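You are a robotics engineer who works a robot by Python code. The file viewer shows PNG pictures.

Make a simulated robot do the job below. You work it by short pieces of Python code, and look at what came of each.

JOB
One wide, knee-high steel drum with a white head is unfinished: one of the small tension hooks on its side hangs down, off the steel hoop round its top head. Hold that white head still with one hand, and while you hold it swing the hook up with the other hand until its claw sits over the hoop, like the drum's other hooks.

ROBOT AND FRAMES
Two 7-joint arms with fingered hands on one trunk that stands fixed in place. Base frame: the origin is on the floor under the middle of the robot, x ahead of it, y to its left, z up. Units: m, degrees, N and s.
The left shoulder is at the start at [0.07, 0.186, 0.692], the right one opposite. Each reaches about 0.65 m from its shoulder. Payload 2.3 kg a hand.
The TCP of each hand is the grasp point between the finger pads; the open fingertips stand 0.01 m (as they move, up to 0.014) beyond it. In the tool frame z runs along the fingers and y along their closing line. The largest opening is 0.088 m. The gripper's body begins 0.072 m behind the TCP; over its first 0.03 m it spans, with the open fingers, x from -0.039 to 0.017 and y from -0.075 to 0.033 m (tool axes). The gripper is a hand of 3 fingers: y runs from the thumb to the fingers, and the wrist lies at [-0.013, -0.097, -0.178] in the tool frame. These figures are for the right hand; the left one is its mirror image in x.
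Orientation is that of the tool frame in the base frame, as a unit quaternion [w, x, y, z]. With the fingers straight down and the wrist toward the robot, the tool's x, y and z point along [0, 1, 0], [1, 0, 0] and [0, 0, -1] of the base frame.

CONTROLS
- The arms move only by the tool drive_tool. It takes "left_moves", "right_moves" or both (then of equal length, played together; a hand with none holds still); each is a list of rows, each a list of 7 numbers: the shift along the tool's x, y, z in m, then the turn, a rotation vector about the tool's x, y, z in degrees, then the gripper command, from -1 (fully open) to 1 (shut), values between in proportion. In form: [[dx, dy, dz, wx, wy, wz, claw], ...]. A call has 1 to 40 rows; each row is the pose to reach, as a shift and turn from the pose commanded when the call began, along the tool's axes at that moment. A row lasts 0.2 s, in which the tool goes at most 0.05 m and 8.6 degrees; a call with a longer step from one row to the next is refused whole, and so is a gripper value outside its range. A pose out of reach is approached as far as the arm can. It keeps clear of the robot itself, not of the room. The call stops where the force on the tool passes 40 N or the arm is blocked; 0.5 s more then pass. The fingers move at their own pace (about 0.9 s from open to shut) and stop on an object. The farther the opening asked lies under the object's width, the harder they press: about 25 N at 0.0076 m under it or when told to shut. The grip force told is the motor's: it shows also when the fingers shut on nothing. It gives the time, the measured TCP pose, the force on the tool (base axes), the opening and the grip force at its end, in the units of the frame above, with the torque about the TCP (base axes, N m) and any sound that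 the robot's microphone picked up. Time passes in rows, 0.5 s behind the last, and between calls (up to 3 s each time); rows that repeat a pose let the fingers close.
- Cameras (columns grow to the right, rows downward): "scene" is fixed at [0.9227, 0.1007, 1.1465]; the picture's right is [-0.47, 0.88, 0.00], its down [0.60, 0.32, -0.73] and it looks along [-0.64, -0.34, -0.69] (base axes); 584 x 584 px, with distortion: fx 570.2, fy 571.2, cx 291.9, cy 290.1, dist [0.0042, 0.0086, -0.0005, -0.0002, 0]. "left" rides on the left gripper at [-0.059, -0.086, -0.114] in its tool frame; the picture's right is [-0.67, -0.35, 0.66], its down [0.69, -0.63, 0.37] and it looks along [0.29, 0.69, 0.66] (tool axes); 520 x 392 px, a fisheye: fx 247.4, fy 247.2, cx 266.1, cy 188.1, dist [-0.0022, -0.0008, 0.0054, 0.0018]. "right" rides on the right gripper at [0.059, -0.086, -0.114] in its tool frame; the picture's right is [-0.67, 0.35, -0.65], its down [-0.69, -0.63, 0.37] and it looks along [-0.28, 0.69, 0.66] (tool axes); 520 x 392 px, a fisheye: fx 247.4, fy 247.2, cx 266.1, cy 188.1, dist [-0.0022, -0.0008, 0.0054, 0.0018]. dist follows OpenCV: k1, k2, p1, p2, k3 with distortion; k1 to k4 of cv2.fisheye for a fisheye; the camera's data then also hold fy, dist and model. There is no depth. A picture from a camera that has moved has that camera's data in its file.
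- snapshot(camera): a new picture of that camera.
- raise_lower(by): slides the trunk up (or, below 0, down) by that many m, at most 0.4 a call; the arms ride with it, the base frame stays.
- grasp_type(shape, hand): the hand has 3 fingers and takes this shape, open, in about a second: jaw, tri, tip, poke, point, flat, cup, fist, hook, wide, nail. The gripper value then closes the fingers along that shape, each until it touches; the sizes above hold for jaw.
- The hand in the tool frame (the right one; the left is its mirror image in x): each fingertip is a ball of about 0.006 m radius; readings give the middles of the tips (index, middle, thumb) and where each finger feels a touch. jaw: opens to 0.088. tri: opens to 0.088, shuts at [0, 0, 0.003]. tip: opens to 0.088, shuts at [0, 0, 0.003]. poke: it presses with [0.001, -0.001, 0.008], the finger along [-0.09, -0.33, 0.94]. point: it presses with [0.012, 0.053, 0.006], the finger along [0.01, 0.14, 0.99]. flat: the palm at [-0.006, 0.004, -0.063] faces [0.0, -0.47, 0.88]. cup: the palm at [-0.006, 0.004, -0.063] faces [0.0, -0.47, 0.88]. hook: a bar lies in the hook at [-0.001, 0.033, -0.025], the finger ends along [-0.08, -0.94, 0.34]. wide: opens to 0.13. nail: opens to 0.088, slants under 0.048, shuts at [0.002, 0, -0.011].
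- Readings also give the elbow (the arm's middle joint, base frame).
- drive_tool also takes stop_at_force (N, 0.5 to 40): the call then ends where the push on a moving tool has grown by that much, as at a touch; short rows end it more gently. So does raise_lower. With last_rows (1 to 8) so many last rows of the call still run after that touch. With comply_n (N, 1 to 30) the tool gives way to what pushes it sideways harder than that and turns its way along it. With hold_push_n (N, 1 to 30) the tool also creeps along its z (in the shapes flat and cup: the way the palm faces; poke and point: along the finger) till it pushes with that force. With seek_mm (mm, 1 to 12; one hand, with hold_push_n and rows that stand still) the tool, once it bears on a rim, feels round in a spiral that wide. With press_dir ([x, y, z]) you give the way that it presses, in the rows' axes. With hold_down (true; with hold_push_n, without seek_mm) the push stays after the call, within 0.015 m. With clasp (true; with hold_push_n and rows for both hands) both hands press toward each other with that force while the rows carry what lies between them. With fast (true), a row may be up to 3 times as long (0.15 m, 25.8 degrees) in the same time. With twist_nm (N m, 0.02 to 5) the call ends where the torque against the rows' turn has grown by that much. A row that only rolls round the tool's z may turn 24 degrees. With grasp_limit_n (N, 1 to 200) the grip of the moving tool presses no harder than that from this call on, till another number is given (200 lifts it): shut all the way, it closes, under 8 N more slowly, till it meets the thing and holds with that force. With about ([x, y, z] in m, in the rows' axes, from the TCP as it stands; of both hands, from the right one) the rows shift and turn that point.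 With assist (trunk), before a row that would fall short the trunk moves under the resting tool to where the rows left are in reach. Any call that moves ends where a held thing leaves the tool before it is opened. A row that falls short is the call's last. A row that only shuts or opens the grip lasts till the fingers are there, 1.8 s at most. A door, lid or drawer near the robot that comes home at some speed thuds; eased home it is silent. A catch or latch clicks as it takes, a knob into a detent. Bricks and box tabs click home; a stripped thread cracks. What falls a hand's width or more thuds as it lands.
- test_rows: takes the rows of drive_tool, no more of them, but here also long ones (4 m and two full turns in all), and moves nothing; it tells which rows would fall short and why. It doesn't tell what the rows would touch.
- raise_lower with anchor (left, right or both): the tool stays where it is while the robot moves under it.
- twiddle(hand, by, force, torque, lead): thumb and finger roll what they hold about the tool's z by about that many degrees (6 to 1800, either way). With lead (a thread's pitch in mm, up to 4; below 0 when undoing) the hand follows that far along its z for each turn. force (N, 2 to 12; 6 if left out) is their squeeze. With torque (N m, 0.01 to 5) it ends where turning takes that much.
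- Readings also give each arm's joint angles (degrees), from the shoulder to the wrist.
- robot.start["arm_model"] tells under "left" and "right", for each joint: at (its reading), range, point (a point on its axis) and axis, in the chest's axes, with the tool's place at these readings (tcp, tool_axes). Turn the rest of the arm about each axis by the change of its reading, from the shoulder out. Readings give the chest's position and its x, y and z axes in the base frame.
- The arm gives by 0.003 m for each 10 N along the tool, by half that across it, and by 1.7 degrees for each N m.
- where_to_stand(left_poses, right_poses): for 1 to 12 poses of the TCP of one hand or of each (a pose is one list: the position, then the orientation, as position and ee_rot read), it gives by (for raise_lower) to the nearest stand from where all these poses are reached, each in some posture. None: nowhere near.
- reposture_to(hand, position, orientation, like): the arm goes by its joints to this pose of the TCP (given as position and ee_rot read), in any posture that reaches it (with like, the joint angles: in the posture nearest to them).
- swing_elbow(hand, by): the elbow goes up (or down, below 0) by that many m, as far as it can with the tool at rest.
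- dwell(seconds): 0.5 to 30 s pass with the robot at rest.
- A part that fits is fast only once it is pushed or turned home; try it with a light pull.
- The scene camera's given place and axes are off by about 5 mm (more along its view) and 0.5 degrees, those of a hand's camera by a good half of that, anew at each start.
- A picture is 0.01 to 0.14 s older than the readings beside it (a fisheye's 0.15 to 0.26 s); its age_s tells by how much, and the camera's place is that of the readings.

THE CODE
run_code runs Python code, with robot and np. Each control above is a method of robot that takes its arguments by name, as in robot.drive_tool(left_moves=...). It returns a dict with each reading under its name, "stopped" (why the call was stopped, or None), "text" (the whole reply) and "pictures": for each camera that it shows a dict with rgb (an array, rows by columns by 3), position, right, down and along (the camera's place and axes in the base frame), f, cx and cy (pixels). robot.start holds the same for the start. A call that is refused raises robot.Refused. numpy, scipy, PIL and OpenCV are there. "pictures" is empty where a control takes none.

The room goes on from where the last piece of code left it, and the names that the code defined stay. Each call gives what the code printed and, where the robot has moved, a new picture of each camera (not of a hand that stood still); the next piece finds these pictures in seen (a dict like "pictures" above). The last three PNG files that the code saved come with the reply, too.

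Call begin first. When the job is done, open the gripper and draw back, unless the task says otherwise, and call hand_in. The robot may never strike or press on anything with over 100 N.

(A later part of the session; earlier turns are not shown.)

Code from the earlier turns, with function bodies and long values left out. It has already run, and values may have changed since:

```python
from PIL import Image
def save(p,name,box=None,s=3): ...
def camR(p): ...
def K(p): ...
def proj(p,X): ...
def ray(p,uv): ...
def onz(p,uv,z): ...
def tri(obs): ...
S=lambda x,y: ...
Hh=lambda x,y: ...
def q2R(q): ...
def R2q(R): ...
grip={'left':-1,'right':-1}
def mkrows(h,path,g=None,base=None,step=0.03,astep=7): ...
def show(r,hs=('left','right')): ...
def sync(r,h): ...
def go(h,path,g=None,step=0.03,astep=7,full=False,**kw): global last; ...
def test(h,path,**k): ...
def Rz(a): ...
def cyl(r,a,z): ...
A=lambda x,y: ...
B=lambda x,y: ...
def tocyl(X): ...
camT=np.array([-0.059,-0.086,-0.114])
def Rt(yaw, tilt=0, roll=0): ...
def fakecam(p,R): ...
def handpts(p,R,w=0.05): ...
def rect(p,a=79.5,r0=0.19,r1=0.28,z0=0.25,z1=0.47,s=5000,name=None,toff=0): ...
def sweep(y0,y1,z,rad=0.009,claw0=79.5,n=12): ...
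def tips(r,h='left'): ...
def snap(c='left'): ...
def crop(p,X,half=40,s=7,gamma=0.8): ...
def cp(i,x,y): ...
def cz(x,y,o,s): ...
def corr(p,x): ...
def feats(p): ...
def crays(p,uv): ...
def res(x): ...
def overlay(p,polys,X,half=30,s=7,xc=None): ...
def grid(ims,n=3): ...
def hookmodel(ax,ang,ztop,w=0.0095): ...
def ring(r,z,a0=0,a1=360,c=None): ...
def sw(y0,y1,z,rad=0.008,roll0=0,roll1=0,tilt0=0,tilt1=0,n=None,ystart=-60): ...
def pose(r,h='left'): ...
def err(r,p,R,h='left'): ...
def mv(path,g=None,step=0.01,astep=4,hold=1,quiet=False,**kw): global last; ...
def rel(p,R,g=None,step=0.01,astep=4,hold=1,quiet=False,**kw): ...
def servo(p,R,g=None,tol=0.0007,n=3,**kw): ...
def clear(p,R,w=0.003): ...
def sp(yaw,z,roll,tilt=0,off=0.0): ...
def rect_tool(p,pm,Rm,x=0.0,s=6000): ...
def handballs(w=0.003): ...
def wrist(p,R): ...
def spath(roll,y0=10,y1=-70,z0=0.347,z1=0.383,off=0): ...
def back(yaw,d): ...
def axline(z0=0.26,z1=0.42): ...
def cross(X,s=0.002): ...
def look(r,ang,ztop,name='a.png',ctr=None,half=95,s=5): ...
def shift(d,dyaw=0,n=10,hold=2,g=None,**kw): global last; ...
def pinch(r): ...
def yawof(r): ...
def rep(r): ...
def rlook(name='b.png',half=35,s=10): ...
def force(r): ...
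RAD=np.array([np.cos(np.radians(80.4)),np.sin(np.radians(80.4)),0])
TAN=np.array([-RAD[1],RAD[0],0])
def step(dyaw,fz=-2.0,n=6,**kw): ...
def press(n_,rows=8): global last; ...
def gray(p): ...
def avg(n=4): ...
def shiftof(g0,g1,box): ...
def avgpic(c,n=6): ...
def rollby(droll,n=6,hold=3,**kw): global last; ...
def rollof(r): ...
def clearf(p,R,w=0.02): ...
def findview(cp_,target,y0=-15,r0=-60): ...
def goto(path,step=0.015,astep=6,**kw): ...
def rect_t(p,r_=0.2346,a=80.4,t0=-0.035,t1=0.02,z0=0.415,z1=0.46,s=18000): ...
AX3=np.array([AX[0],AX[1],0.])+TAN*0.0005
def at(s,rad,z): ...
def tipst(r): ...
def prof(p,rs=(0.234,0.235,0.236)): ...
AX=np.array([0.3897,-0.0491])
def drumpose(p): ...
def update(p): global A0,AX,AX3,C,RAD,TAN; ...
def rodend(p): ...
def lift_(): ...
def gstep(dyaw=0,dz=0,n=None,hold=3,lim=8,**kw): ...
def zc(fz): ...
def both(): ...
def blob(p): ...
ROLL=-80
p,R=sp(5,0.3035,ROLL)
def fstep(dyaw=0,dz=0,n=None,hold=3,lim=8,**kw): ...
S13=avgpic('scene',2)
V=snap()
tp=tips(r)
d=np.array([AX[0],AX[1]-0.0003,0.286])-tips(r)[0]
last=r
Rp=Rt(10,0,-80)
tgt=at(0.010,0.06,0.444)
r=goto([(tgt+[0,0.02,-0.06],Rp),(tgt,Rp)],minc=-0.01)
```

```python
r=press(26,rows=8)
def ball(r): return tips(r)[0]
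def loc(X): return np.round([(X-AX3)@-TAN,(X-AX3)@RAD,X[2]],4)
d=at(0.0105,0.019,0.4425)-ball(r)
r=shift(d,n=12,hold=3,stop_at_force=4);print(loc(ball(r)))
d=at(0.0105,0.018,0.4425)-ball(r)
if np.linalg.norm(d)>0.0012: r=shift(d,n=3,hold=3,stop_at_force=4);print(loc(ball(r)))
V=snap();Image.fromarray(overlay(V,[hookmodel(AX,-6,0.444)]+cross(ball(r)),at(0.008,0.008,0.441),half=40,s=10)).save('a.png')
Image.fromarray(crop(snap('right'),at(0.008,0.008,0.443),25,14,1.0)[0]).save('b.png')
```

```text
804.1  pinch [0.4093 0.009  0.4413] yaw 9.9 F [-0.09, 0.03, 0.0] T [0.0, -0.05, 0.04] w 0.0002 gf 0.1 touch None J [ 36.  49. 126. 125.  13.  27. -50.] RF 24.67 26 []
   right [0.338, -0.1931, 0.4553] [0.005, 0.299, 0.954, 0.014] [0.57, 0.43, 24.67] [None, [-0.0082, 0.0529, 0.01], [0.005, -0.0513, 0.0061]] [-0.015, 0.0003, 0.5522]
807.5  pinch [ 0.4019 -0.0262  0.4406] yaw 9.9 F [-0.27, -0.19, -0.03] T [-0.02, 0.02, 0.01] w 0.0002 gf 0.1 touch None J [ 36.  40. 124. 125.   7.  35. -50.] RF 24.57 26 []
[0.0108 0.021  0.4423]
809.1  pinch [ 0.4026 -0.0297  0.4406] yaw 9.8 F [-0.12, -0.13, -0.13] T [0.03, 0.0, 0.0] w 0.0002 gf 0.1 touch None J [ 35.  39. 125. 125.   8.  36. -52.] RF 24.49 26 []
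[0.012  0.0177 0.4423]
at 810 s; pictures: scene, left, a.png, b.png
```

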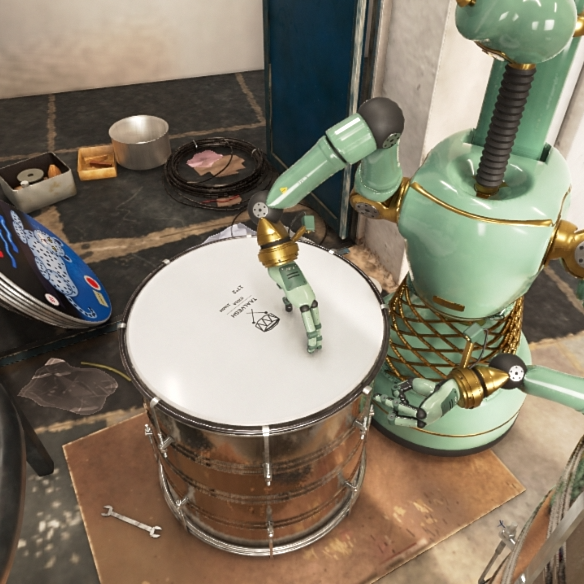

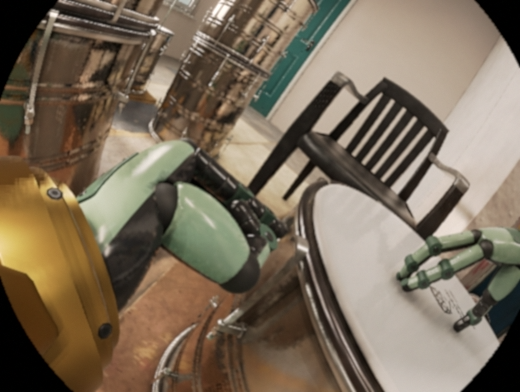

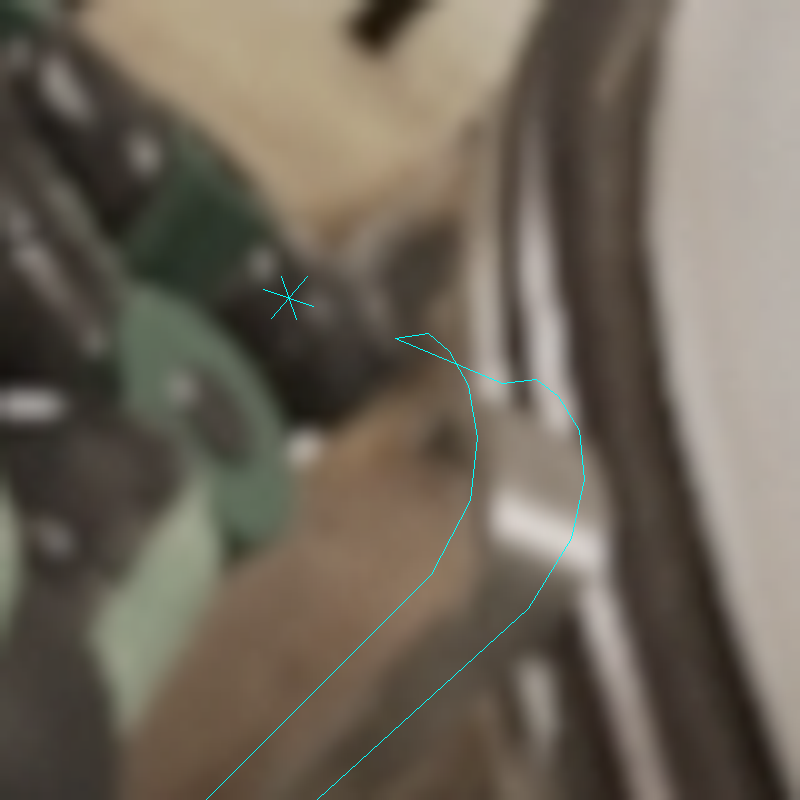

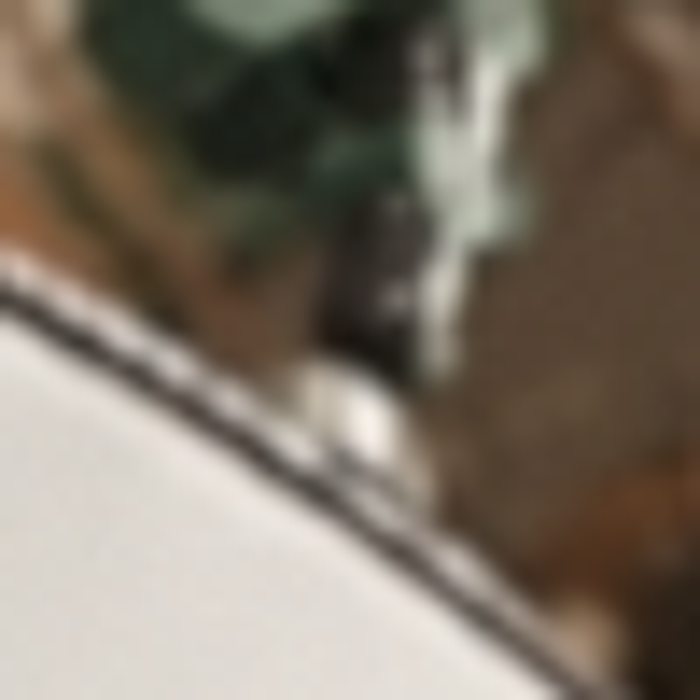

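```python
r=shift(TAN*0.0025-RAD*0.004,n=4,hold=2,stop_at_force=4);print(loc(ball(r)))
pics=[];sc=[]
def both():
    pics.append(crop(snap(),at(0.008,0.002,0.441),22,5)[0])
    s_=snap('scene');sc.append(crop(s_,[0.391,-0.050,0.436],11,10,1.0)[0]);print('     ball',loc(ball(last)),'blob',blob(s_),'lift',lift_())
for i in range(12):
    r=shift(-RAD*0.0015,n=2,hold=2,stop_at_force=12);both()
    if np.linalg.norm(force(r))>18 or r['stopped']: break
Image.fromarray(np.vstack([grid(pics,6),grid(sc,6)])).save('a.png')
```

```text
813.6  pinch [ 0.3969 -0.0342  0.4411] yaw 9.9 F [0.18, -0.27, -0.45] T [-0.01, -0.01, 0.01] w 0.0002 gf 0.2 touch None J [ 35.  38. 124. 126.   7.  37. -51.] RF 24.07 26 []
[0.0071 0.0124 0.4428]
814.8  pinch [ 0.3974 -0.035   0.44  ] yaw 9.8 F [0.21, 0.41, 0.41] T [0.0, 0.01, 0.01] w 0.0002 gf 0.2 touch None J [ 35.  37. 124. 126.   7.  37. -51.] RF 24.5 26 []
     ball [0.0077 0.0116 0.4417] blob (365.97, 390.48) lift 29.2
817.5  pinch [ 0.3969 -0.0361  0.4405] yaw 9.9 F [-0.15, -0.07, -0.12] T [0.01, -0.01, 0.01] w 0.0002 gf 0.1 touch None J [ 35.  37. 124. 126.   7.  38. -51.] RF 27.15 26 []
     ball [0.0074 0.0105 0.4422] blob (366.0, 390.48) lift 29.4
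820.0  pinch [ 0.396  -0.0374  0.4409] yaw 9.9 F [0.03, 0.61, -0.59] T [0.0, -0.03, 0.02] w 0.0002 gf 0.0 touch None J [ 35.  37. 124. 126.   7.  38. -51.] RF 27.37 26 []
     ball [0.0067 0.0091 0.4426] blob (365.83, 390.43) lift 29.3
822.5  pinch [ 0.3956 -0.0388  0.4422] yaw 9.9 F [0.82, 1.34, 0.26] T [0.03, -0.04, 0.02] w 0.0002 gf 0.1 touch [[-0.0027, 0.0012, 0.0079], None, None] J [ 35.  36. 124. 126.   6.  38. -51.] RF 26.22 26 []
     ball [0.0072 0.0091 0.4439] blob (365.52, 389.79) lift 29.6
824.9  pinch [ 0.3979 -0.0388  0.4406] yaw 10.0 F [0.6, 3.53, 0.59] T [-0.04, 0.0, 0.01] w 0.0002 gf 0.0 touch [[-0.004, 0.0022, 0.0083], None, None] J [ 35.  36. 124. 126.   6.  38. -51.] RF 26.13 26 []
     ball [0.0081 0.009  0.4423] blob (365.12, 389.51) lift 29.7
827.4  pinch [ 0.3979 -0.0393  0.4402] yaw 10.1 F [0.24, 5.15, 0.62] T [0.01, 0.0, -0.01] w 0.0002 gf 0.1 touch [[-0.0022, 0.0029, 0.0083], None, None] J [ 35.  36. 124. 126.   6.  38. -51.] RF 26.28 26 []
     ball [0.0108 0.0092 0.4421] blob (365.21, 389.58) lift 29.7
829.8  pinch [ 0.3975 -0.0395  0.4414] yaw 10.4 F [1.82, 8.11, -0.52] T [-0.03, -0.02, 0.03] w 0.0002 gf 0.1 touch [[-0.0048, 0.0022, 0.0085], None, None] J [ 35.  36. 124. 125.   6.  39. -51.] RF 25.76 26 []
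     ball [0.0084 0.0074 0.4428] blob (365.59, 389.74) lift 29.7
832.2  pinch [ 0.3971 -0.0397  0.4413] yaw 10.5 F [2.7, 13.02, 1.04] T [-0.05, 0.01, 0.05] w 0.0002 gf 0.0 touch [[-0.0045, 0.0034, 0.0081], None, None] J [ 35.  36. 124. 126.   5.  39. -51.] RF 26.03 26 []
     ball [0.0079 0.0075 0.4424] blob (365.51, 389.7) lift 29.9
834.9  pinch [ 0.3979 -0.0417  0.44  ] yaw 10.5 F [3.1, 15.29, 0.78] T [-0.05, -0.01, 0.07] w 0.0002 gf 0.0 touch [[-0.0031, 0.0016, 0.007], None, None] J [ 35.  36. 124. 126.   5.  39. -51.] RF 25.08 26 []
     ball [0.009  0.0057 0.4411] blob (365.3, 389.57) lift 29.8
837.7  pinch [ 0.3964 -0.0426  0.4411] yaw 10.4 F [2.36, 15.72, -0.14] T [-0.03, 0.0, 0.08] w 0.0002 gf 0.1 touch [[-0.0014, 0.0027, 0.006], None, None] J [ 35.  35. 124. 126.   5.  40. -51.] RF 25.91 26 []
     ball [0.0111 0.0055 0.4412] blob (364.78, 389.29) lift 30.0
840.1  pinch [ 0.3963 -0.0433  0.4397] yaw 10.6 F [2.91, 16.07, -1.22] T [-0.02, -0.04, 0.12] w 0.0002 gf 0.1 touch [[-0.0021, 0.0048, 0.0075], None, None] J [ 35.  35. 123. 126.   4.  40. -51.] RF 25.63 26 []
     ball [0.0107 0.0058 0.441 ] blob (365.17, 389.08) lift 32.0
842.6  pinch [ 0.3967 -0.0435  0.4397] yaw 10.7 F [3.52, 18.81, -0.74] T [0.03, -0.03, 0.14] w 0.0002 gf 0.1 touch [[-0.0025, 0.0051, 0.0071], None, None] J [ 35.  35. 123. 126.   4.  40. -51.] RF 25.17 26 []
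     ball [0.011  0.0057 0.441 ] blob (365.16, 389.09) lift 31.9
at 844 s; pictures: scene, left, a.png
```

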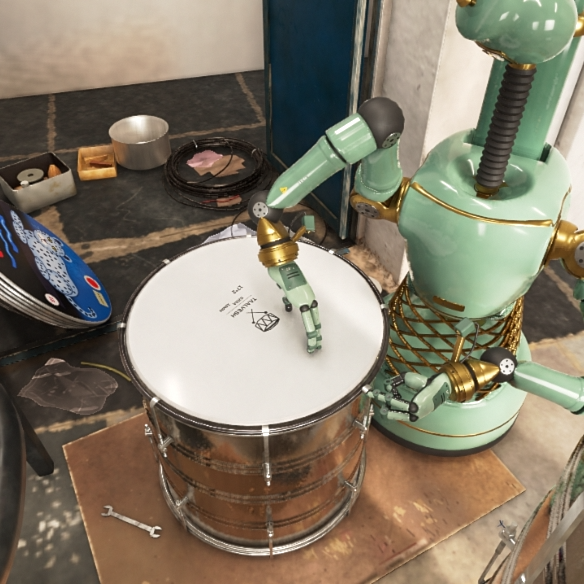

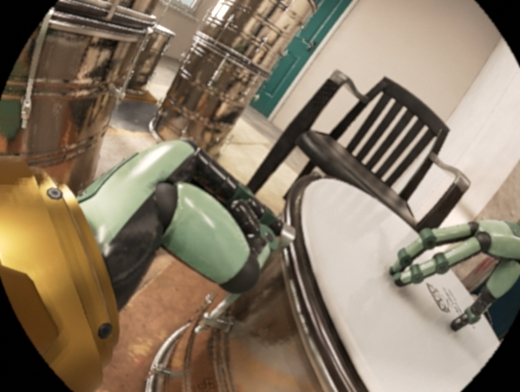

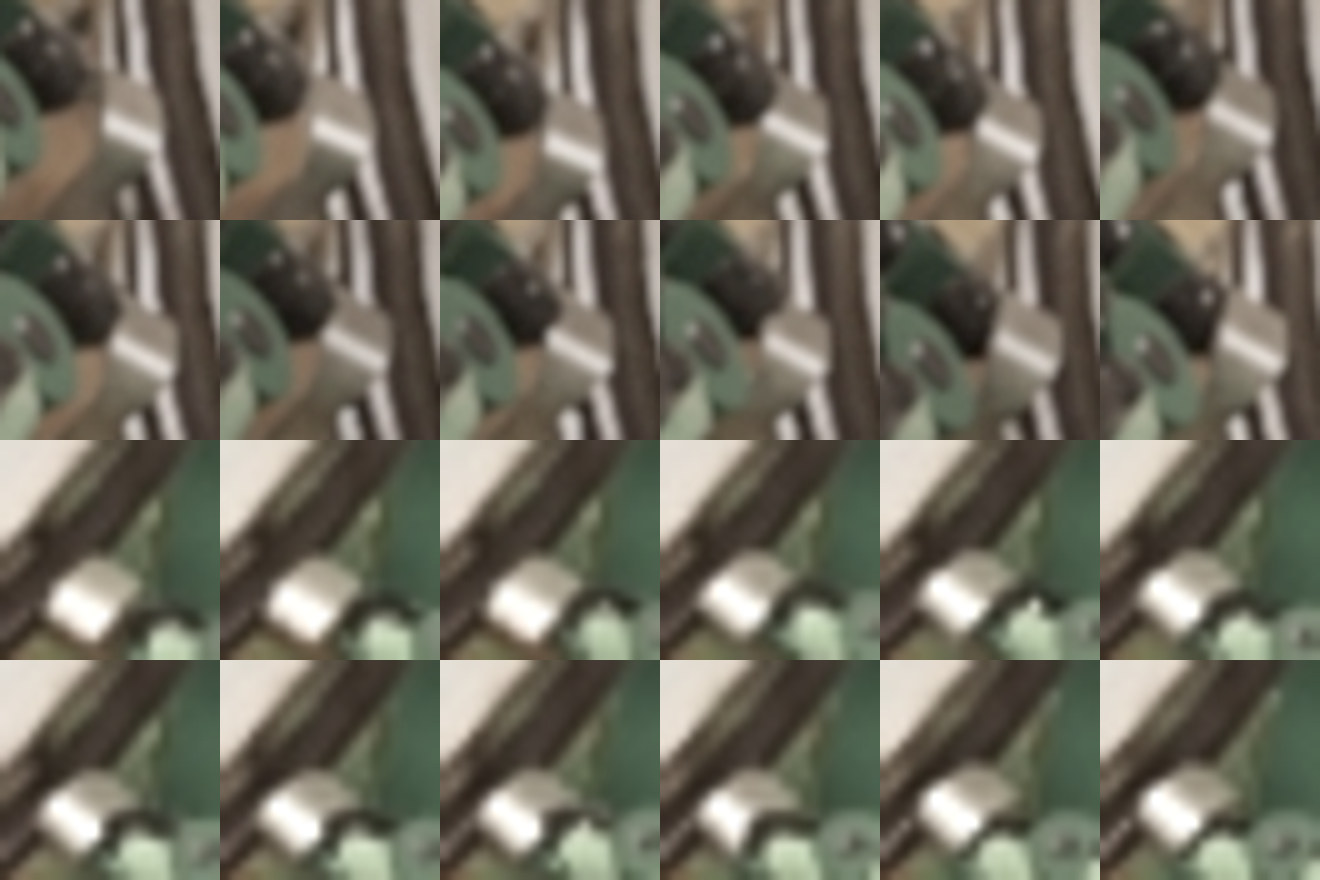

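```python
r=shift(RAD*0.014,n=10,hold=2)
r=shift(RAD*0.03,n=6,hold=2);both()
r=press(10,rows=8)
S14=avgpic('scene',3);update(S14);print(blob(S14),lift_())
```

```text
848.8  pinch [ 0.3958 -0.0398  0.4399] yaw 10.0 F [0.13, 0.14, 0.0] T [0.02, -0.01, -0.02] w 0.0002 gf 0.2 touch None J [ 35.  37. 124. 126.   6.  38. -50.] RF 26.33 26 []
850.7  pinch [ 0.4016 -0.0088  0.4392] yaw 9.9 F [0.05, 0.09, 0.18] T [0.01, 0.0, 0.02] w 0.0002 gf 0.0 touch None J [ 36.  45. 125. 126.   9.  32. -49.] RF 26.35 26 []
     ball [0.0058 0.0395 0.4416] blob (365.02, 389.66) lift 29.7
856.0  pinch [ 0.4018 -0.0089  0.439 ] yaw 9.9 F [-0.01, 0.09, -0.08] T [0.02, 0.0, 0.0] w 0.0002 gf 0.0 touch None J [ 36.  45. 125. 126.   9.  32. -49.] RF 10.23 10 []
   right [0.3381, -0.1931, 0.4551] [0.002, 0.299, 0.954, 0.013] [0.88, -0.99, 10.23] [None, [-0.0085, 0.0522, 0.0087], [0.0044, -0.0522, 0.0058]] [-0.0141, 0.0002, 0.5516]
drum shift [0.729  1.5492] 0.4234619596656257 res 0.29738868658079176 AX [ 0.3889 -0.0472]
(365.02, 389.69) 29.6
at 858 s; pictures: scene, left
```

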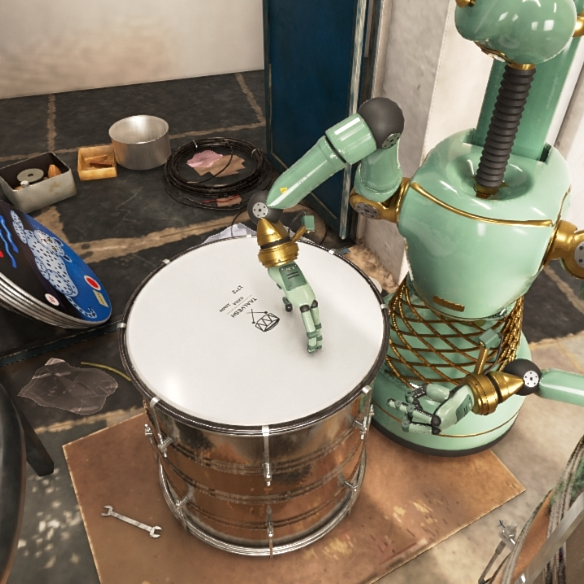

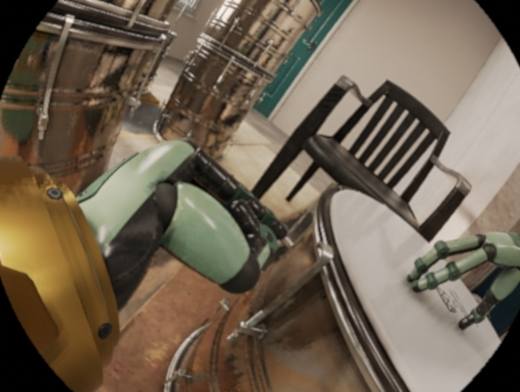

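```python
boxes2={'hoop68':(344,376,358,394),'hoop95':(366,352,382,372),'clawL':(359,381,372,395),'claw35':(252,418,278,442),'claw125':(376,299,392,313)}
sync(last,'right')
r=go('right',[(np.array(last['right_position'])+[0,0,0.02],Rt(55,1.3))],step=0.005)
G0=avgpic('scene',3);L0=avgpic('left',2)
r=go('right',[([0.345,-0.128,0.475],Rt(55,1.3)),([0.345,-0.128,0.465],Rt(55,1.3))],step=0.01)
r=go('right',[([0.345,-0.128,0.445],Rt(55,1.3))],step=0.0007,stop_at_force=3)
r=press(10,rows=10);G1=avgpic('scene',3);L1=avgpic('left',2)
r=press(26,rows=10);G2=avgpic('scene',3);L2=avgpic('left',2)
print([tocyl(t) for t in tips(r,'right')])
for k,b in boxes2.items(): print(k,shiftof(gray(G0),gray(G1),b),shiftof(gray(G0),gray(G2),b))
Image.fromarray(np.hstack([crop(v,at(0.008,0.0,0.441),25,8)[0] for v in(L0,L1,L2)])).save('a.png')
```

```text
t 861.0 stopped None
right [0.3375, -0.192, 0.4697] [0.002, 0.303, 0.953, 0.011] F [-0.7, 0.1, -0.1] T [-0.02, -0.01, 0.0] w 0.0867 gf 0.0 J [159.2, -13.6, -37.9, 120.3, -112.4, 71.5, 55.5] el [0.1711, -0.1442, 0.7537]
t 863.0 stopped None
right [0.3455, -0.1269, 0.462] [0.002, 0.303, 0.953, 0.011] F [0.9, 0.0, 1.0] T [-0.02, -0.02, 0.01] w 0.0864 gf 0.0 J [165.9, -15.7, -18.9, 124.8, -107.6, 58.0, 63.6] el [0.1461, -0.1308, 0.7567]
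t 865.5 stopped stopped in row 10 (right hand): the force on the tool changed by as much as was asked; the commanded pose now lies on the row's line, as far along as the tool got
right [0.3453, -0.127, 0.4549] [0.002, 0.303, 0.953, 0.011] F [-0.1, 0.4, 0.7] T [0.04, -0.01, 0.02] w 0.0878 gf 0.2 J [165.4, -12.6, -17.1, 124.9, -108.4, 54.6, 63.0] el [0.1498, -0.1442, 0.7609]
869.7  pinch [ 0.4005 -0.0085  0.4405] yaw 10.0 F [0.04, -0.15, 0.13] T [-0.05, -0.02, 0.0] w 0.0002 gf 0.0 touch None J [ 35.  45. 125. 126.   9.  32. -49.] RF 10.81 10 []
   right [0.3443, -0.1278, 0.455] [0.004, 0.303, 0.953, 0.011] [0.25, -0.42, 10.81] [None, [-0.0078, 0.0524, 0.0096], [0.0023, -0.0519, 0.0074]] [-0.0122, 0.0003, 0.553]
875.8  pinch [ 0.4002 -0.0087  0.4407] yaw 9.9 F [-0.08, 0.11, -0.06] T [-0.01, 0.02, -0.02] w 0.0002 gf 0.1 touch None J [ 36.  45. 125. 126.   9.  32. -49.] RF 26.55 26 []
   right [0.3442, -0.1276, 0.4546] [0.007, 0.302, 0.953, 0.009] [-2.06, -1.2, 26.55] [None, [-0.0084, 0.0543, 0.0089], [0.003, -0.0534, 0.0053]] [-0.0143, 0.0009, 0.5521]
[array([ 0.196 , 84.9034,  0.4538]), array([ 0.1908, 80.9609,  0.4525]), array([  0.1183, 107.0653,   0.4521])]
hoop68 (-2.38, 2.14, 0.992) (-2.52, 2.28, 0.992)
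hoop95 (0.33, -0.42, 0.999) (0.34, -0.42, 0.999)
clawL (0.07, 0.09, 0.994) (0.1, 0.1, 0.993)
claw35 (0.07, 0.09, 0.999) (0.08, 0.11, 0.998)
claw125 (-0.04, -0.06, 0.99) (-0.02, -0.04, 0.989)
at 878 s; pictures: scene, right, a.png
```

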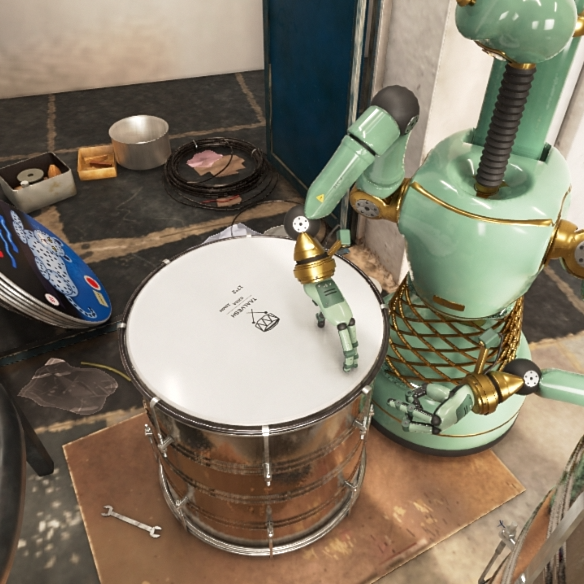

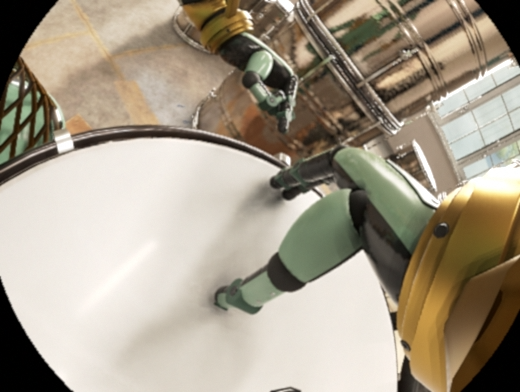

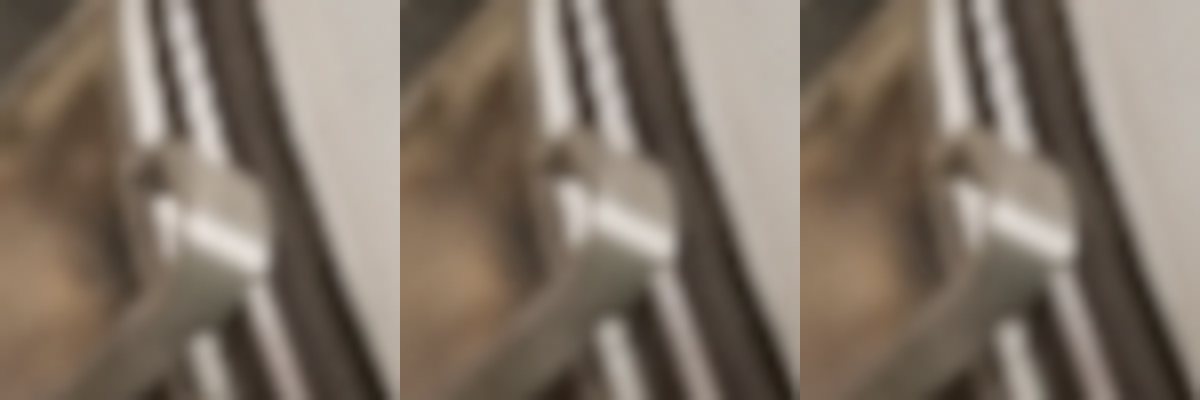

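```python
pics=[];sc=[]
r=shift(at(0.010,0.016,0.4425)-ball(last),n=10,hold=2,stop_at_force=4);print(loc(ball(r)))
for i in range(7):
    r=shift(-RAD*0.0018,n=2,hold=2,stop_at_force=12)
    if np.linalg.norm(force(r))>6 or r['stopped']: break
both()
r=shift(RAD*0.012,n=6,hold=2)
r=shift(at(0.0135,0.016,0.4275)-ball(last),n=8,hold=2,stop_at_force=4)
r=shift(at(0.0135,0.0035,0.4275)-ball(last),n=8,hold=2,stop_at_force=4);both()
for i in range(8):
    r=shift([0,0,0.0018],n=2,hold=2,stop_at_force=12);both()
    if np.linalg.norm(force(r))>8 or r['stopped']: break
Image.fromarray(np.vstack([grid(pics,5),grid(sc,5)])).save('a.png')
```

```text
882.5  pinch [ 0.4045 -0.032   0.4397] yaw 9.9 F [0.52, -0.61, 0.05] T [0.0, 0.04, -0.02] w 0.0002 gf 0.0 touch None J [ 37.  38. 123. 124.   7.  35. -49.] RF 26.73 26 []
[0.0118 0.0175 0.4421]
883.7  pinch [ 0.4031 -0.036   0.4396] yaw 9.9 F [-0.59, -0.04, -0.31] T [0.01, 0.0, -0.01] w 0.0002 gf 0.2 touch None J [ 37.  38. 122. 124.   6.  36. -49.] RF 26.04 26 []
884.9  pinch [ 0.4029 -0.0366  0.4405] yaw 10.0 F [-0.51, -0.02, 0.21] T [-0.01, 0.01, 0.05] w 0.0002 gf 0.0 touch None J [ 37.  38. 122. 124.   6.  36. -49.] RF 25.28 26 []
886.4  pinch [ 0.402  -0.0383  0.4396] yaw 10.0 F [0.05, 0.19, -0.05] T [0.0, 0.04, 0.02] w 0.0002 gf 0.0 touch None J [ 37.  37. 122. 124.   6.  37. -49.] RF 26.0 26 []
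887.5  pinch [ 0.4033 -0.0391  0.4378] yaw 10.0 F [-0.16, -0.31, 0.13] T [0.01, 0.01, 0.03] w 0.0002 gf 0.0 touch None J [ 37.  37. 122. 124.   6.  37. -49.] RF 25.56 26 []
888.8  pinch [ 0.4028 -0.0422  0.441 ] yaw 10.0 F [0.82, 0.32, 0.13] T [0.0, 0.0, 0.0] w 0.0002 gf 0.1 touch [[-0.0025, -0.0027, 0.0068], None, None] J [ 37.  36. 122. 124.   6.  37. -49.] RF 26.04 26 []
890.3  pinch [ 0.402  -0.0431  0.4403] yaw 10.0 F [1.17, 1.15, -0.6] T [0.01, -0.02, 0.02] w 0.0002 gf 0.2 touch [[-0.0023, 0.0001, 0.007], None, None] J [ 38.  36. 122. 123.   5.  38. -49.] RF 26.53 26 []
891.8  pinch [ 0.4026 -0.0411  0.441 ] yaw 10.2 F [2.22, 3.66, -0.46] T [0.01, 0.0, 0.0] w 0.0002 gf 0.1 touch [[-0.0031, -0.0045, 0.0053], None, None] J [ 38.  36. 122. 124.   5.  38. -49.] RF 26.22 26 []
     ball [0.01   0.0071 0.4432] blob (364.52, 389.12) lift 29.7
895.0  pinch [ 0.4033 -0.0316  0.4398] yaw 10.1 F [2.01, 1.33, -0.39] T [-0.03, 0.04, 0.03] w 0.0002 gf 0.0 touch [[-0.0047, -0.0042, 0.007], None, None] J [ 37.  38. 122. 124.   6.  36. -49.] RF 26.98 26 []
897.4  pinch [ 0.41   -0.0347  0.426 ] yaw 9.9 F [0.25, -0.04, 0.24] T [0.01, 0.0, -0.01] w 0.0002 gf 0.1 touch None J [ 36.  38. 122. 120.   4.  32. -49.] RF 26.84 26 []
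899.8  pinch [ 0.4006 -0.0444  0.4246] yaw 10.0 F [-0.14, 0.12, -0.55] T [0.0, -0.01, -0.01] w 0.0002 gf 0.0 touch None J [ 34.  35. 122. 122.   3.  35. -50.] RF 26.28 26 []
     ball [0.0122 0.0037 0.426 ] blob (368.62, 392.22) lift 29.5
902.2  pinch [ 0.4019 -0.0441  0.4253] yaw 10.0 F [-0.17, 0.28, -0.32] T [-0.02, -0.04, 0.02] w 0.0002 gf 0.1 touch None J [ 34.  35. 122. 122.   3.  35. -50.] RF 26.58 26 []
     ball [0.0134 0.0042 0.4267] blob (368.63, 392.22) lift 29.5
904.9  pinch [ 0.4027 -0.0451  0.4281] yaw 9.9 F [0.17, 0.32, -0.32] T [0.01, -0.04, 0.0] w 0.0002 gf 0.1 touch [[-0.0083, 0.0006, -0.003], None, None] J [ 34.  35. 122. 122.   3.  35. -50.] RF 26.89 26 []
     ball [0.0137 0.0034 0.4298] blob (368.62, 392.12) lift 29.5
907.5  pinch [ 0.4027 -0.0448  0.4306] yaw 10.0 F [0.17, 0.45, -1.18] T [-0.01, 0.01, -0.03] w 0.0002 gf 0.1 touch [[-0.0074, 0.0013, -0.0023], None, None] J [ 35.  35. 122. 122.   4.  36. -50.] RF 25.65 26 []
     ball [0.0137 0.0037 0.4323] blob (368.15, 391.12) lift 31.3
910.0  pinch [ 0.4007 -0.0453  0.4319] yaw 10.0 F [0.62, 0.5, -1.99] T [0.02, 0.01, 0.0] w 0.0002 gf 0.0 touch [[-0.0063, -0.0005, 0.0001], None, None] J [ 35.  35. 122. 122.   4.  36. -50.] RF 26.54 26 []
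     ball [0.0109 0.0042 0.4343] blob (366.85, 390.56) lift 31.3
912.8  pinch [ 0.4026 -0.0433  0.433 ] yaw 10.0 F [-0.19, 1.02, -1.4] T [0.0, 0.01, -0.01] w 0.0002 gf 0.1 touch [[-0.005, -0.0003, 0.0047], None, None] J [ 36.  35. 122. 122.   4.  36. -50.] RF 26.4 26 []
     ball [0.0138 0.0055 0.4356] blob (364.95, 388.93) lift 31.3
915.3  pinch [ 0.402  -0.0437  0.4357] yaw 10.0 F [0.32, 0.48, -0.58] T [-0.02, 0.0, 0.04] w 0.0002 gf 0.1 touch [[-0.0029, 0.0013, 0.0069], None, None] J [ 36.  35. 122. 123.   5.  37. -50.] RF 26.17 26 []
     ball [0.0157 0.0061 0.4368] blob (364.95, 388.93) lift 31.2
917.8  pinch [ 0.4033 -0.0445  0.4366] yaw 10.0 F [1.11, 2.13, -0.72] T [-0.03, 0.0, 0.03] w 0.0002 gf 0.0 touch [[-0.0016, -0.0008, 0.0074], None, None] J [ 36.  35. 122. 123.   5.  37. -50.] RF 25.71 26 []
     ball [0.0158 0.0049 0.4378] blob (364.97, 388.96) lift 31.7
920.6  pinch [ 0.4021 -0.0433  0.4394] yaw 10.0 F [1.01, 2.79, -1.14] T [0.03, -0.02, 0.02] w 0.0002 gf 0.0 touch [[-0.0028, 0.0008, 0.006], None, None] J [ 37.  35. 122. 123.   5.  38. -50.] RF 26.26 26 []
     ball [0.0156 0.0065 0.4405] blob (364.99, 389.05) lift 31.7
at 922 s; pictures: scene, left, a.png
```

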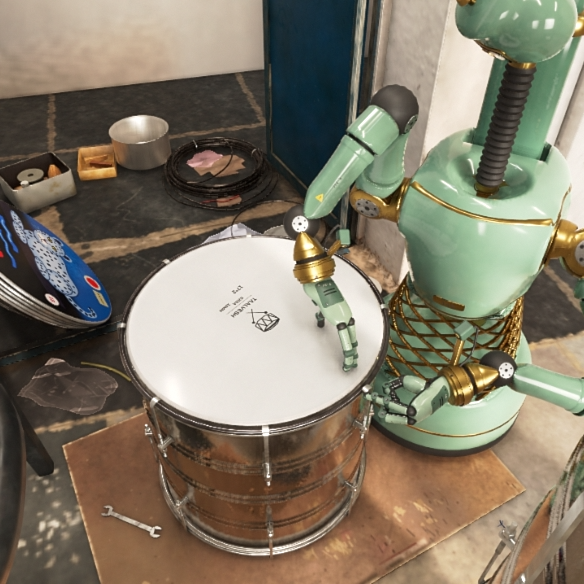

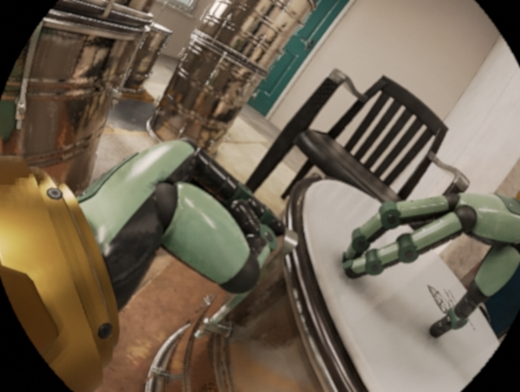

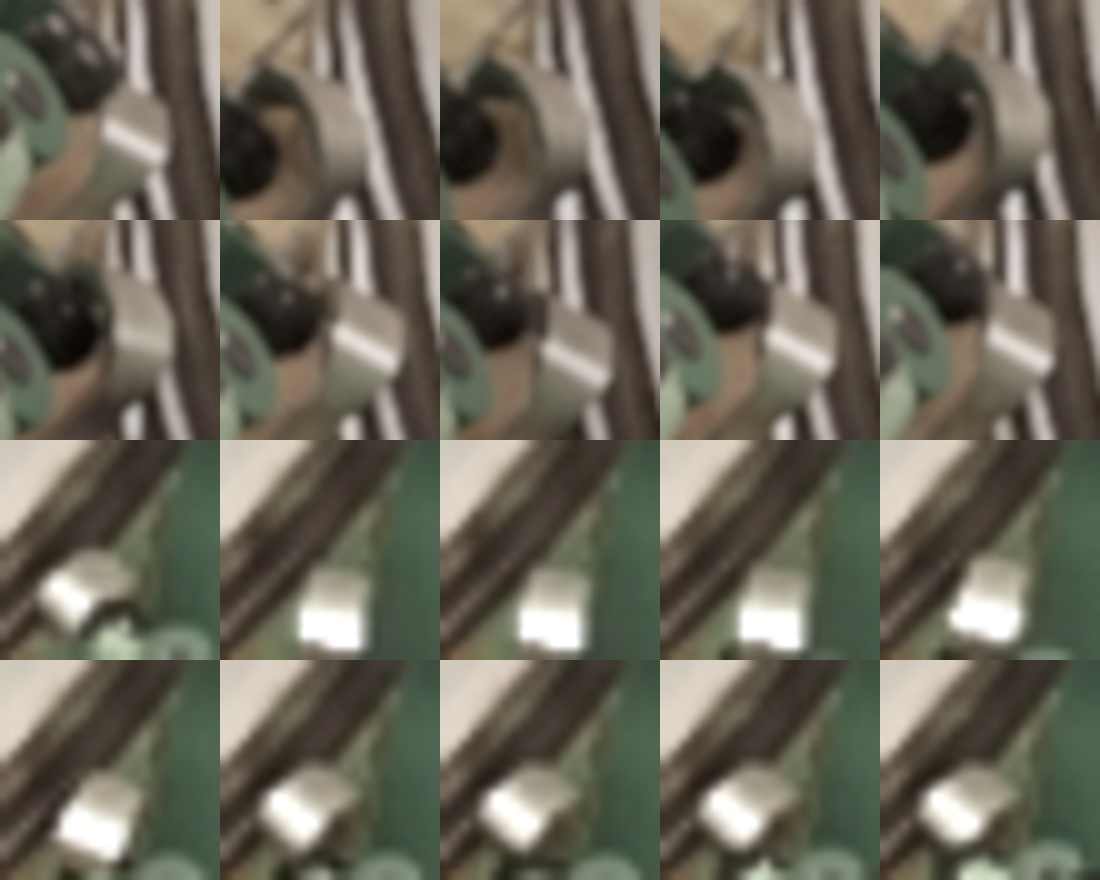

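```python
r=press(10)
S=snap('scene');V=snap('left')
save(S,'s.png',s=2)
a,_=crop(S,[AX[0],AX[1],0.40],half=50,s=9);Image.fromarray(a).save('a.png')
save(V,'v.png',s=2)
print(r['text'])
```

```text
927.8  pinch [ 0.4024 -0.0434  0.4392] yaw 10.0 F [1.01, 2.75, -1.26] T [-0.04, 0.01, 0.04] w 0.0002 gf 0.0 touch [[-0.004, 0.0012, 0.0061], None, None] J [ 36.  35. 122. 124.   5.  38. -50.] RF 10.85 10 []
   right [0.345, -0.1278, 0.455] [0.006, 0.299, 0.954, 0.012] [-0.53, -1.3, 10.85] [None, [-0.0076, 0.0532, 0.0099], [0.0034, -0.051, 0.0068]] [-0.0131, 0.0008, 0.5529]
t: 927.8
left_position: [0.402, -0.041, 0.4396]
left_ee_rot: [0.492, 0.492, 0.588, -0.414]
left_force: [0.2, 3.2, -1.4]
left_mean force: [1.01, 2.75, -1.26]
left_wrist_torque: [-0.04, 0.01, 0.04]
left_width: 0.0002
left_gripper_force: 0.0
left_shape: poke
left_fingertips: [[-0.0012, 0.0032, 0.0028], [0.0073, -0.0032, -0.039], [-0.0058, -0.003, -0.0344]]
left_touch: [[-0.004, 0.0012, 0.0061], -, -]
left_joint angles: [36.5, 35.4, 122.3, 123.5, 5.0, 37.6, -49.9]
left_elbow: [0.2016, 0.2996, 0.3971]
right_position: [0.345, -0.1278, 0.455]
right_ee_rot: [0.006, 0.299, 0.954, 0.012]
right_force: [-0.8, -1.6, 9.4]
right_mean force: [-0.53, -1.3, 10.85]
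right_still pressing with: 10
right_wrist_torque: [0.06, -0.09, 0.03]
right_width: 0.078
right_gripper_force: 0.0
right_shape: jaw
right_fingertips: [[0.0048, 0.0498, 0.0018], [-0.0099, 0.0498, 0.0037], [0.0011, -0.046, 0.0007]]
right_touch: [-, [-0.0076, 0.0532, 0.0099], [0.0034, -0.051, 0.0068]]
right_joint angles: [160.8, -11.9, -16.7, 122.2, -107.1, 53.6, 61.9]
right_elbow: [0.1635, -0.1439, 0.7529]
trunk travel left (down, up): [-0.107, 0.733]
chest position: [-0.0131, 0.0008, 0.5529]
chest axes: [[0.9997, 0.0001, 0.0239], [0.0, 1.0, -0.0002], [-0.0239, 0.0002, 0.9997]]
at 929 s; pictures: scene, s.png, a.png, v.png
```

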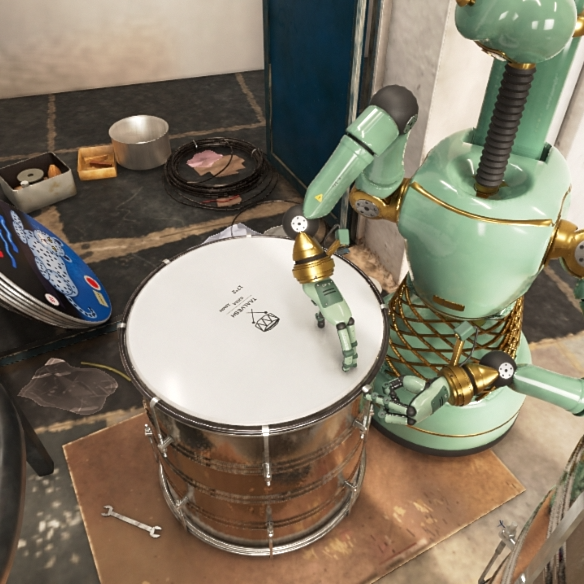

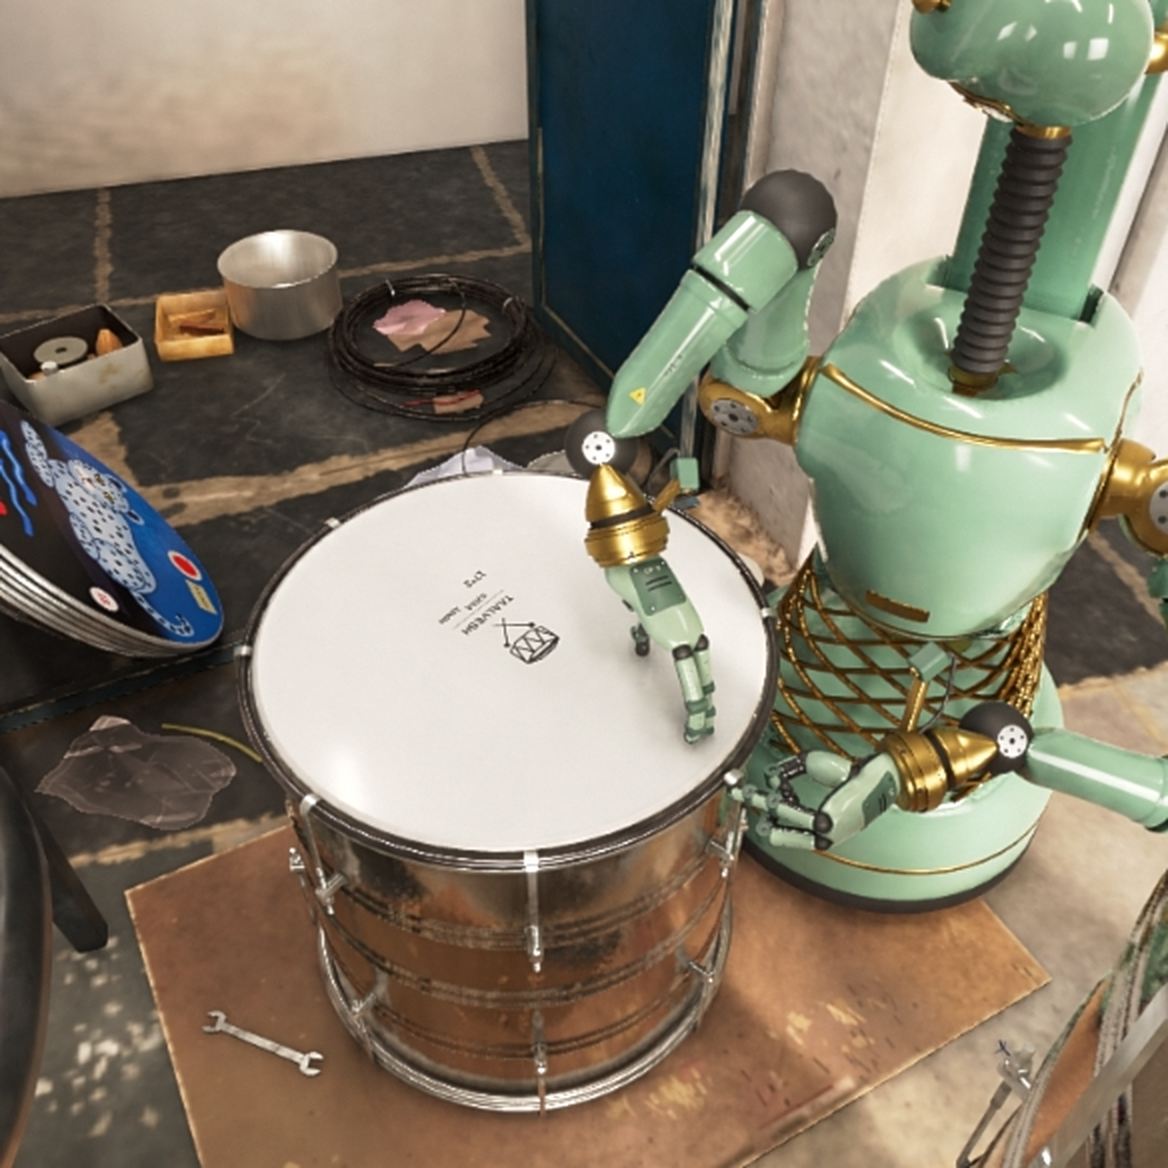

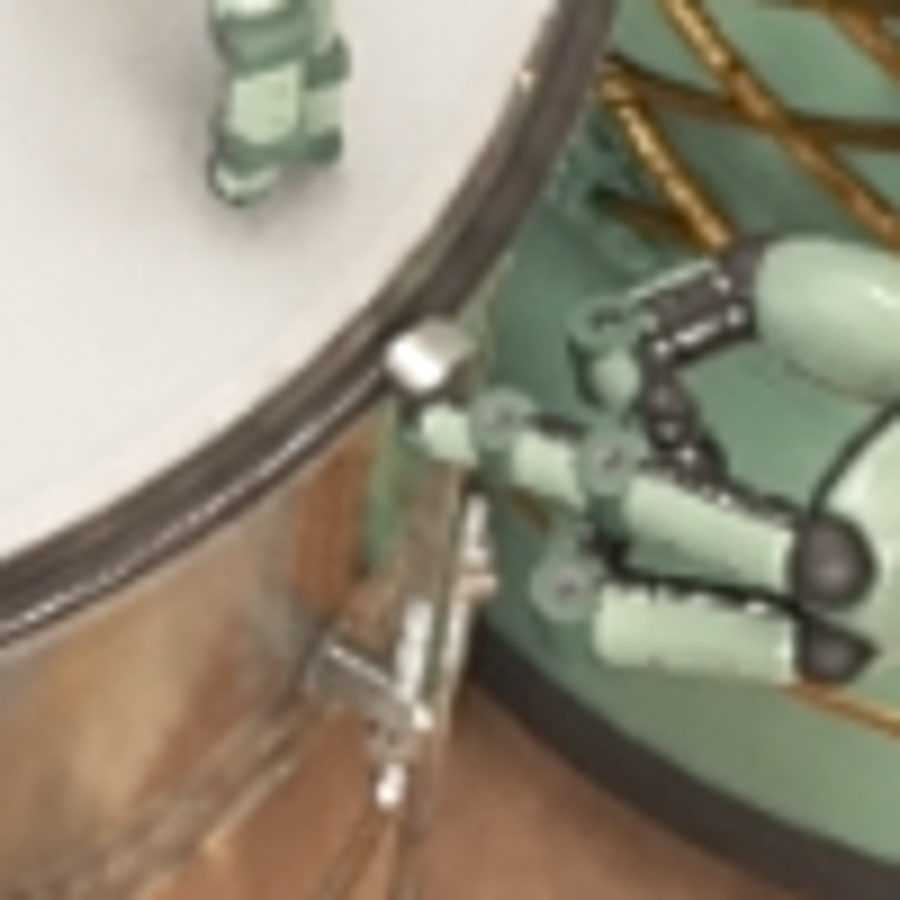

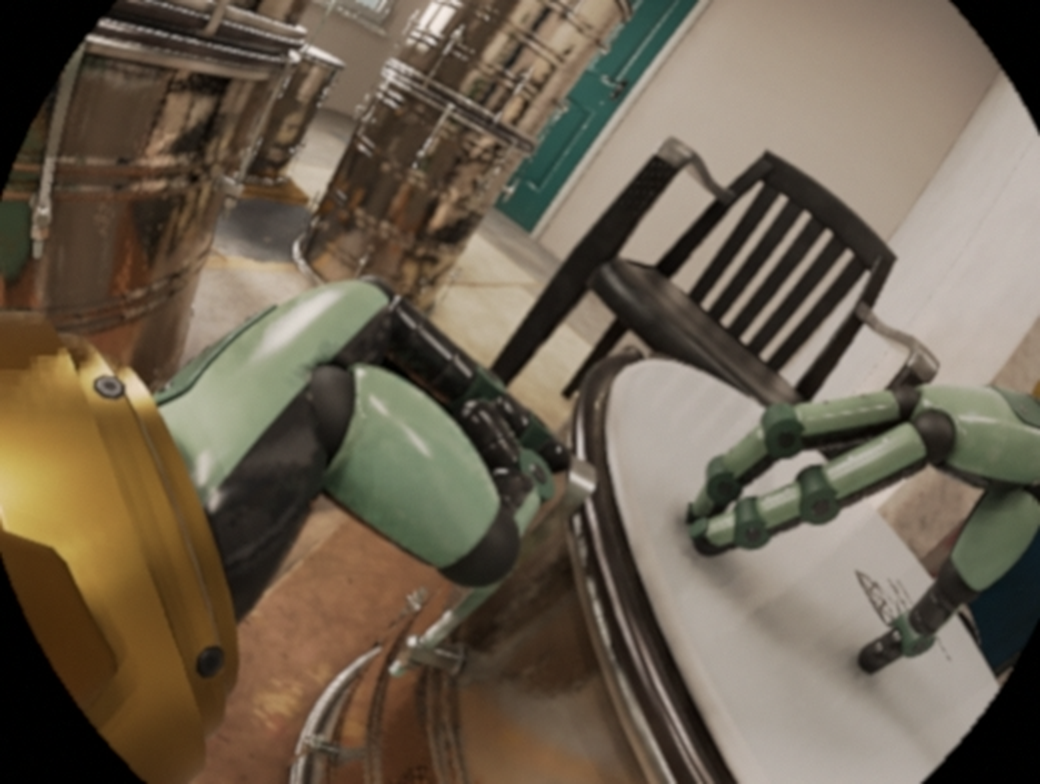

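```python
r=shift(RAD*0.03,n=10)
Rr=snap('right');save(Rr,'r.png',s=2)
S=snap('scene');print(lift_())
```

```text
933.2  pinch [ 0.4088 -0.0144  0.4393] yaw 9.9 F [0.09, -0.32, 0.01] T [-0.04, 0.0, 0.0] w 0.0002 gf 0.1 touch None J [ 37.  43. 123. 124.   8.  32. -49.] RF 9.69 10 []
29.6
at 935 s; pictures: scene, left, r.png
```

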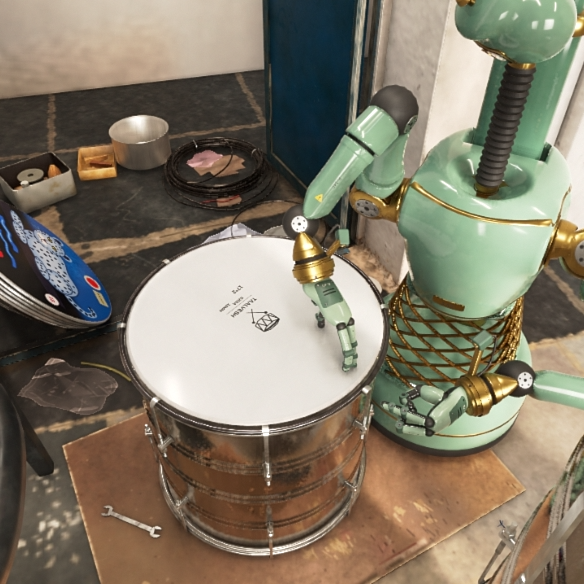

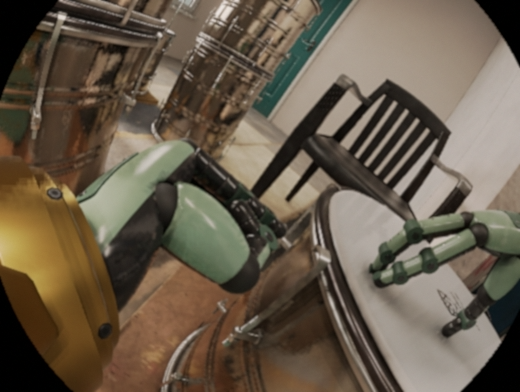

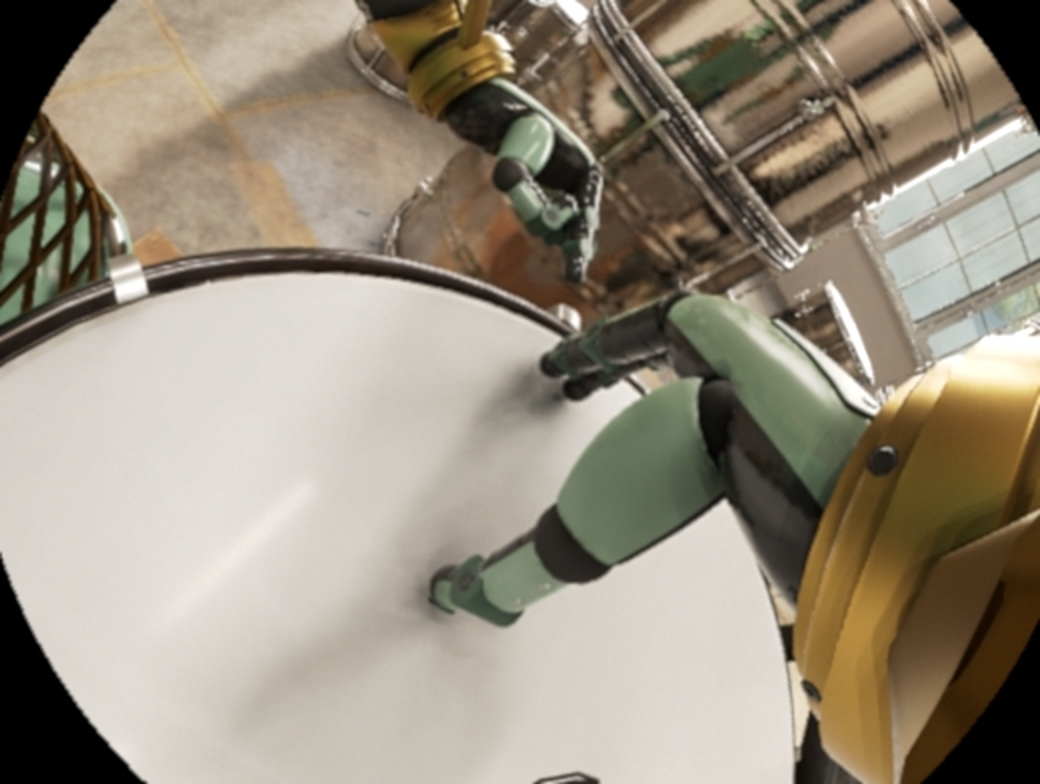

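```python
for nm,cp_,tg in [('claw from -x side',at(-0.06,0.012,0.445),at(0.005,0,0.44)),('claw out',at(-0.03,0.055,0.445),at(0.005,0,0.44)),('claw above',at(-0.03,0.02,0.50),at(0.005,0,0.44)),('nut',at(-0.045,0.045,0.34),at(0,0,0.325)),('nut2',at(-0.06,0.03,0.36),at(0,0,0.325))]:
    b=findview(cp_,tg)
    print(nm,cp_,None if b is None else b[1:])
print(camT)
V=avgpic('left');a,_=crop(V,at(0,0,0.39),half=70,s=7);Image.fromarray(a).save('a.png')
```

```text
claw from -x side [ 0.3316 -0.0258  0.445 ] None
claw out [0.3681 0.0119 0.445 ] (-10, 20, -40, array([ 0.485 , -0.0372,  0.3567]), array([440.0097,  88.0467]), np.float64(0.01974002282081439))
claw above [ 0.3625 -0.0226  0.5   ] (-15, 0, -20, array([ 0.4498, -0.029 ,  0.3727]), array([351.2937, 198.6656]), np.float64(0.01590031279308713))
nut [0.3517 0.0044 0.34  ] (-15, 0, -30, array([ 0.4332, -0.0235,  0.2118]), array([361.0747,  31.9235]), np.float64(0.01625811396092381))
nut2 [ 0.3345 -0.008   0.36  ] None
[-0.059 -0.086 -0.114]
at 939 s; pictures: a.png
```

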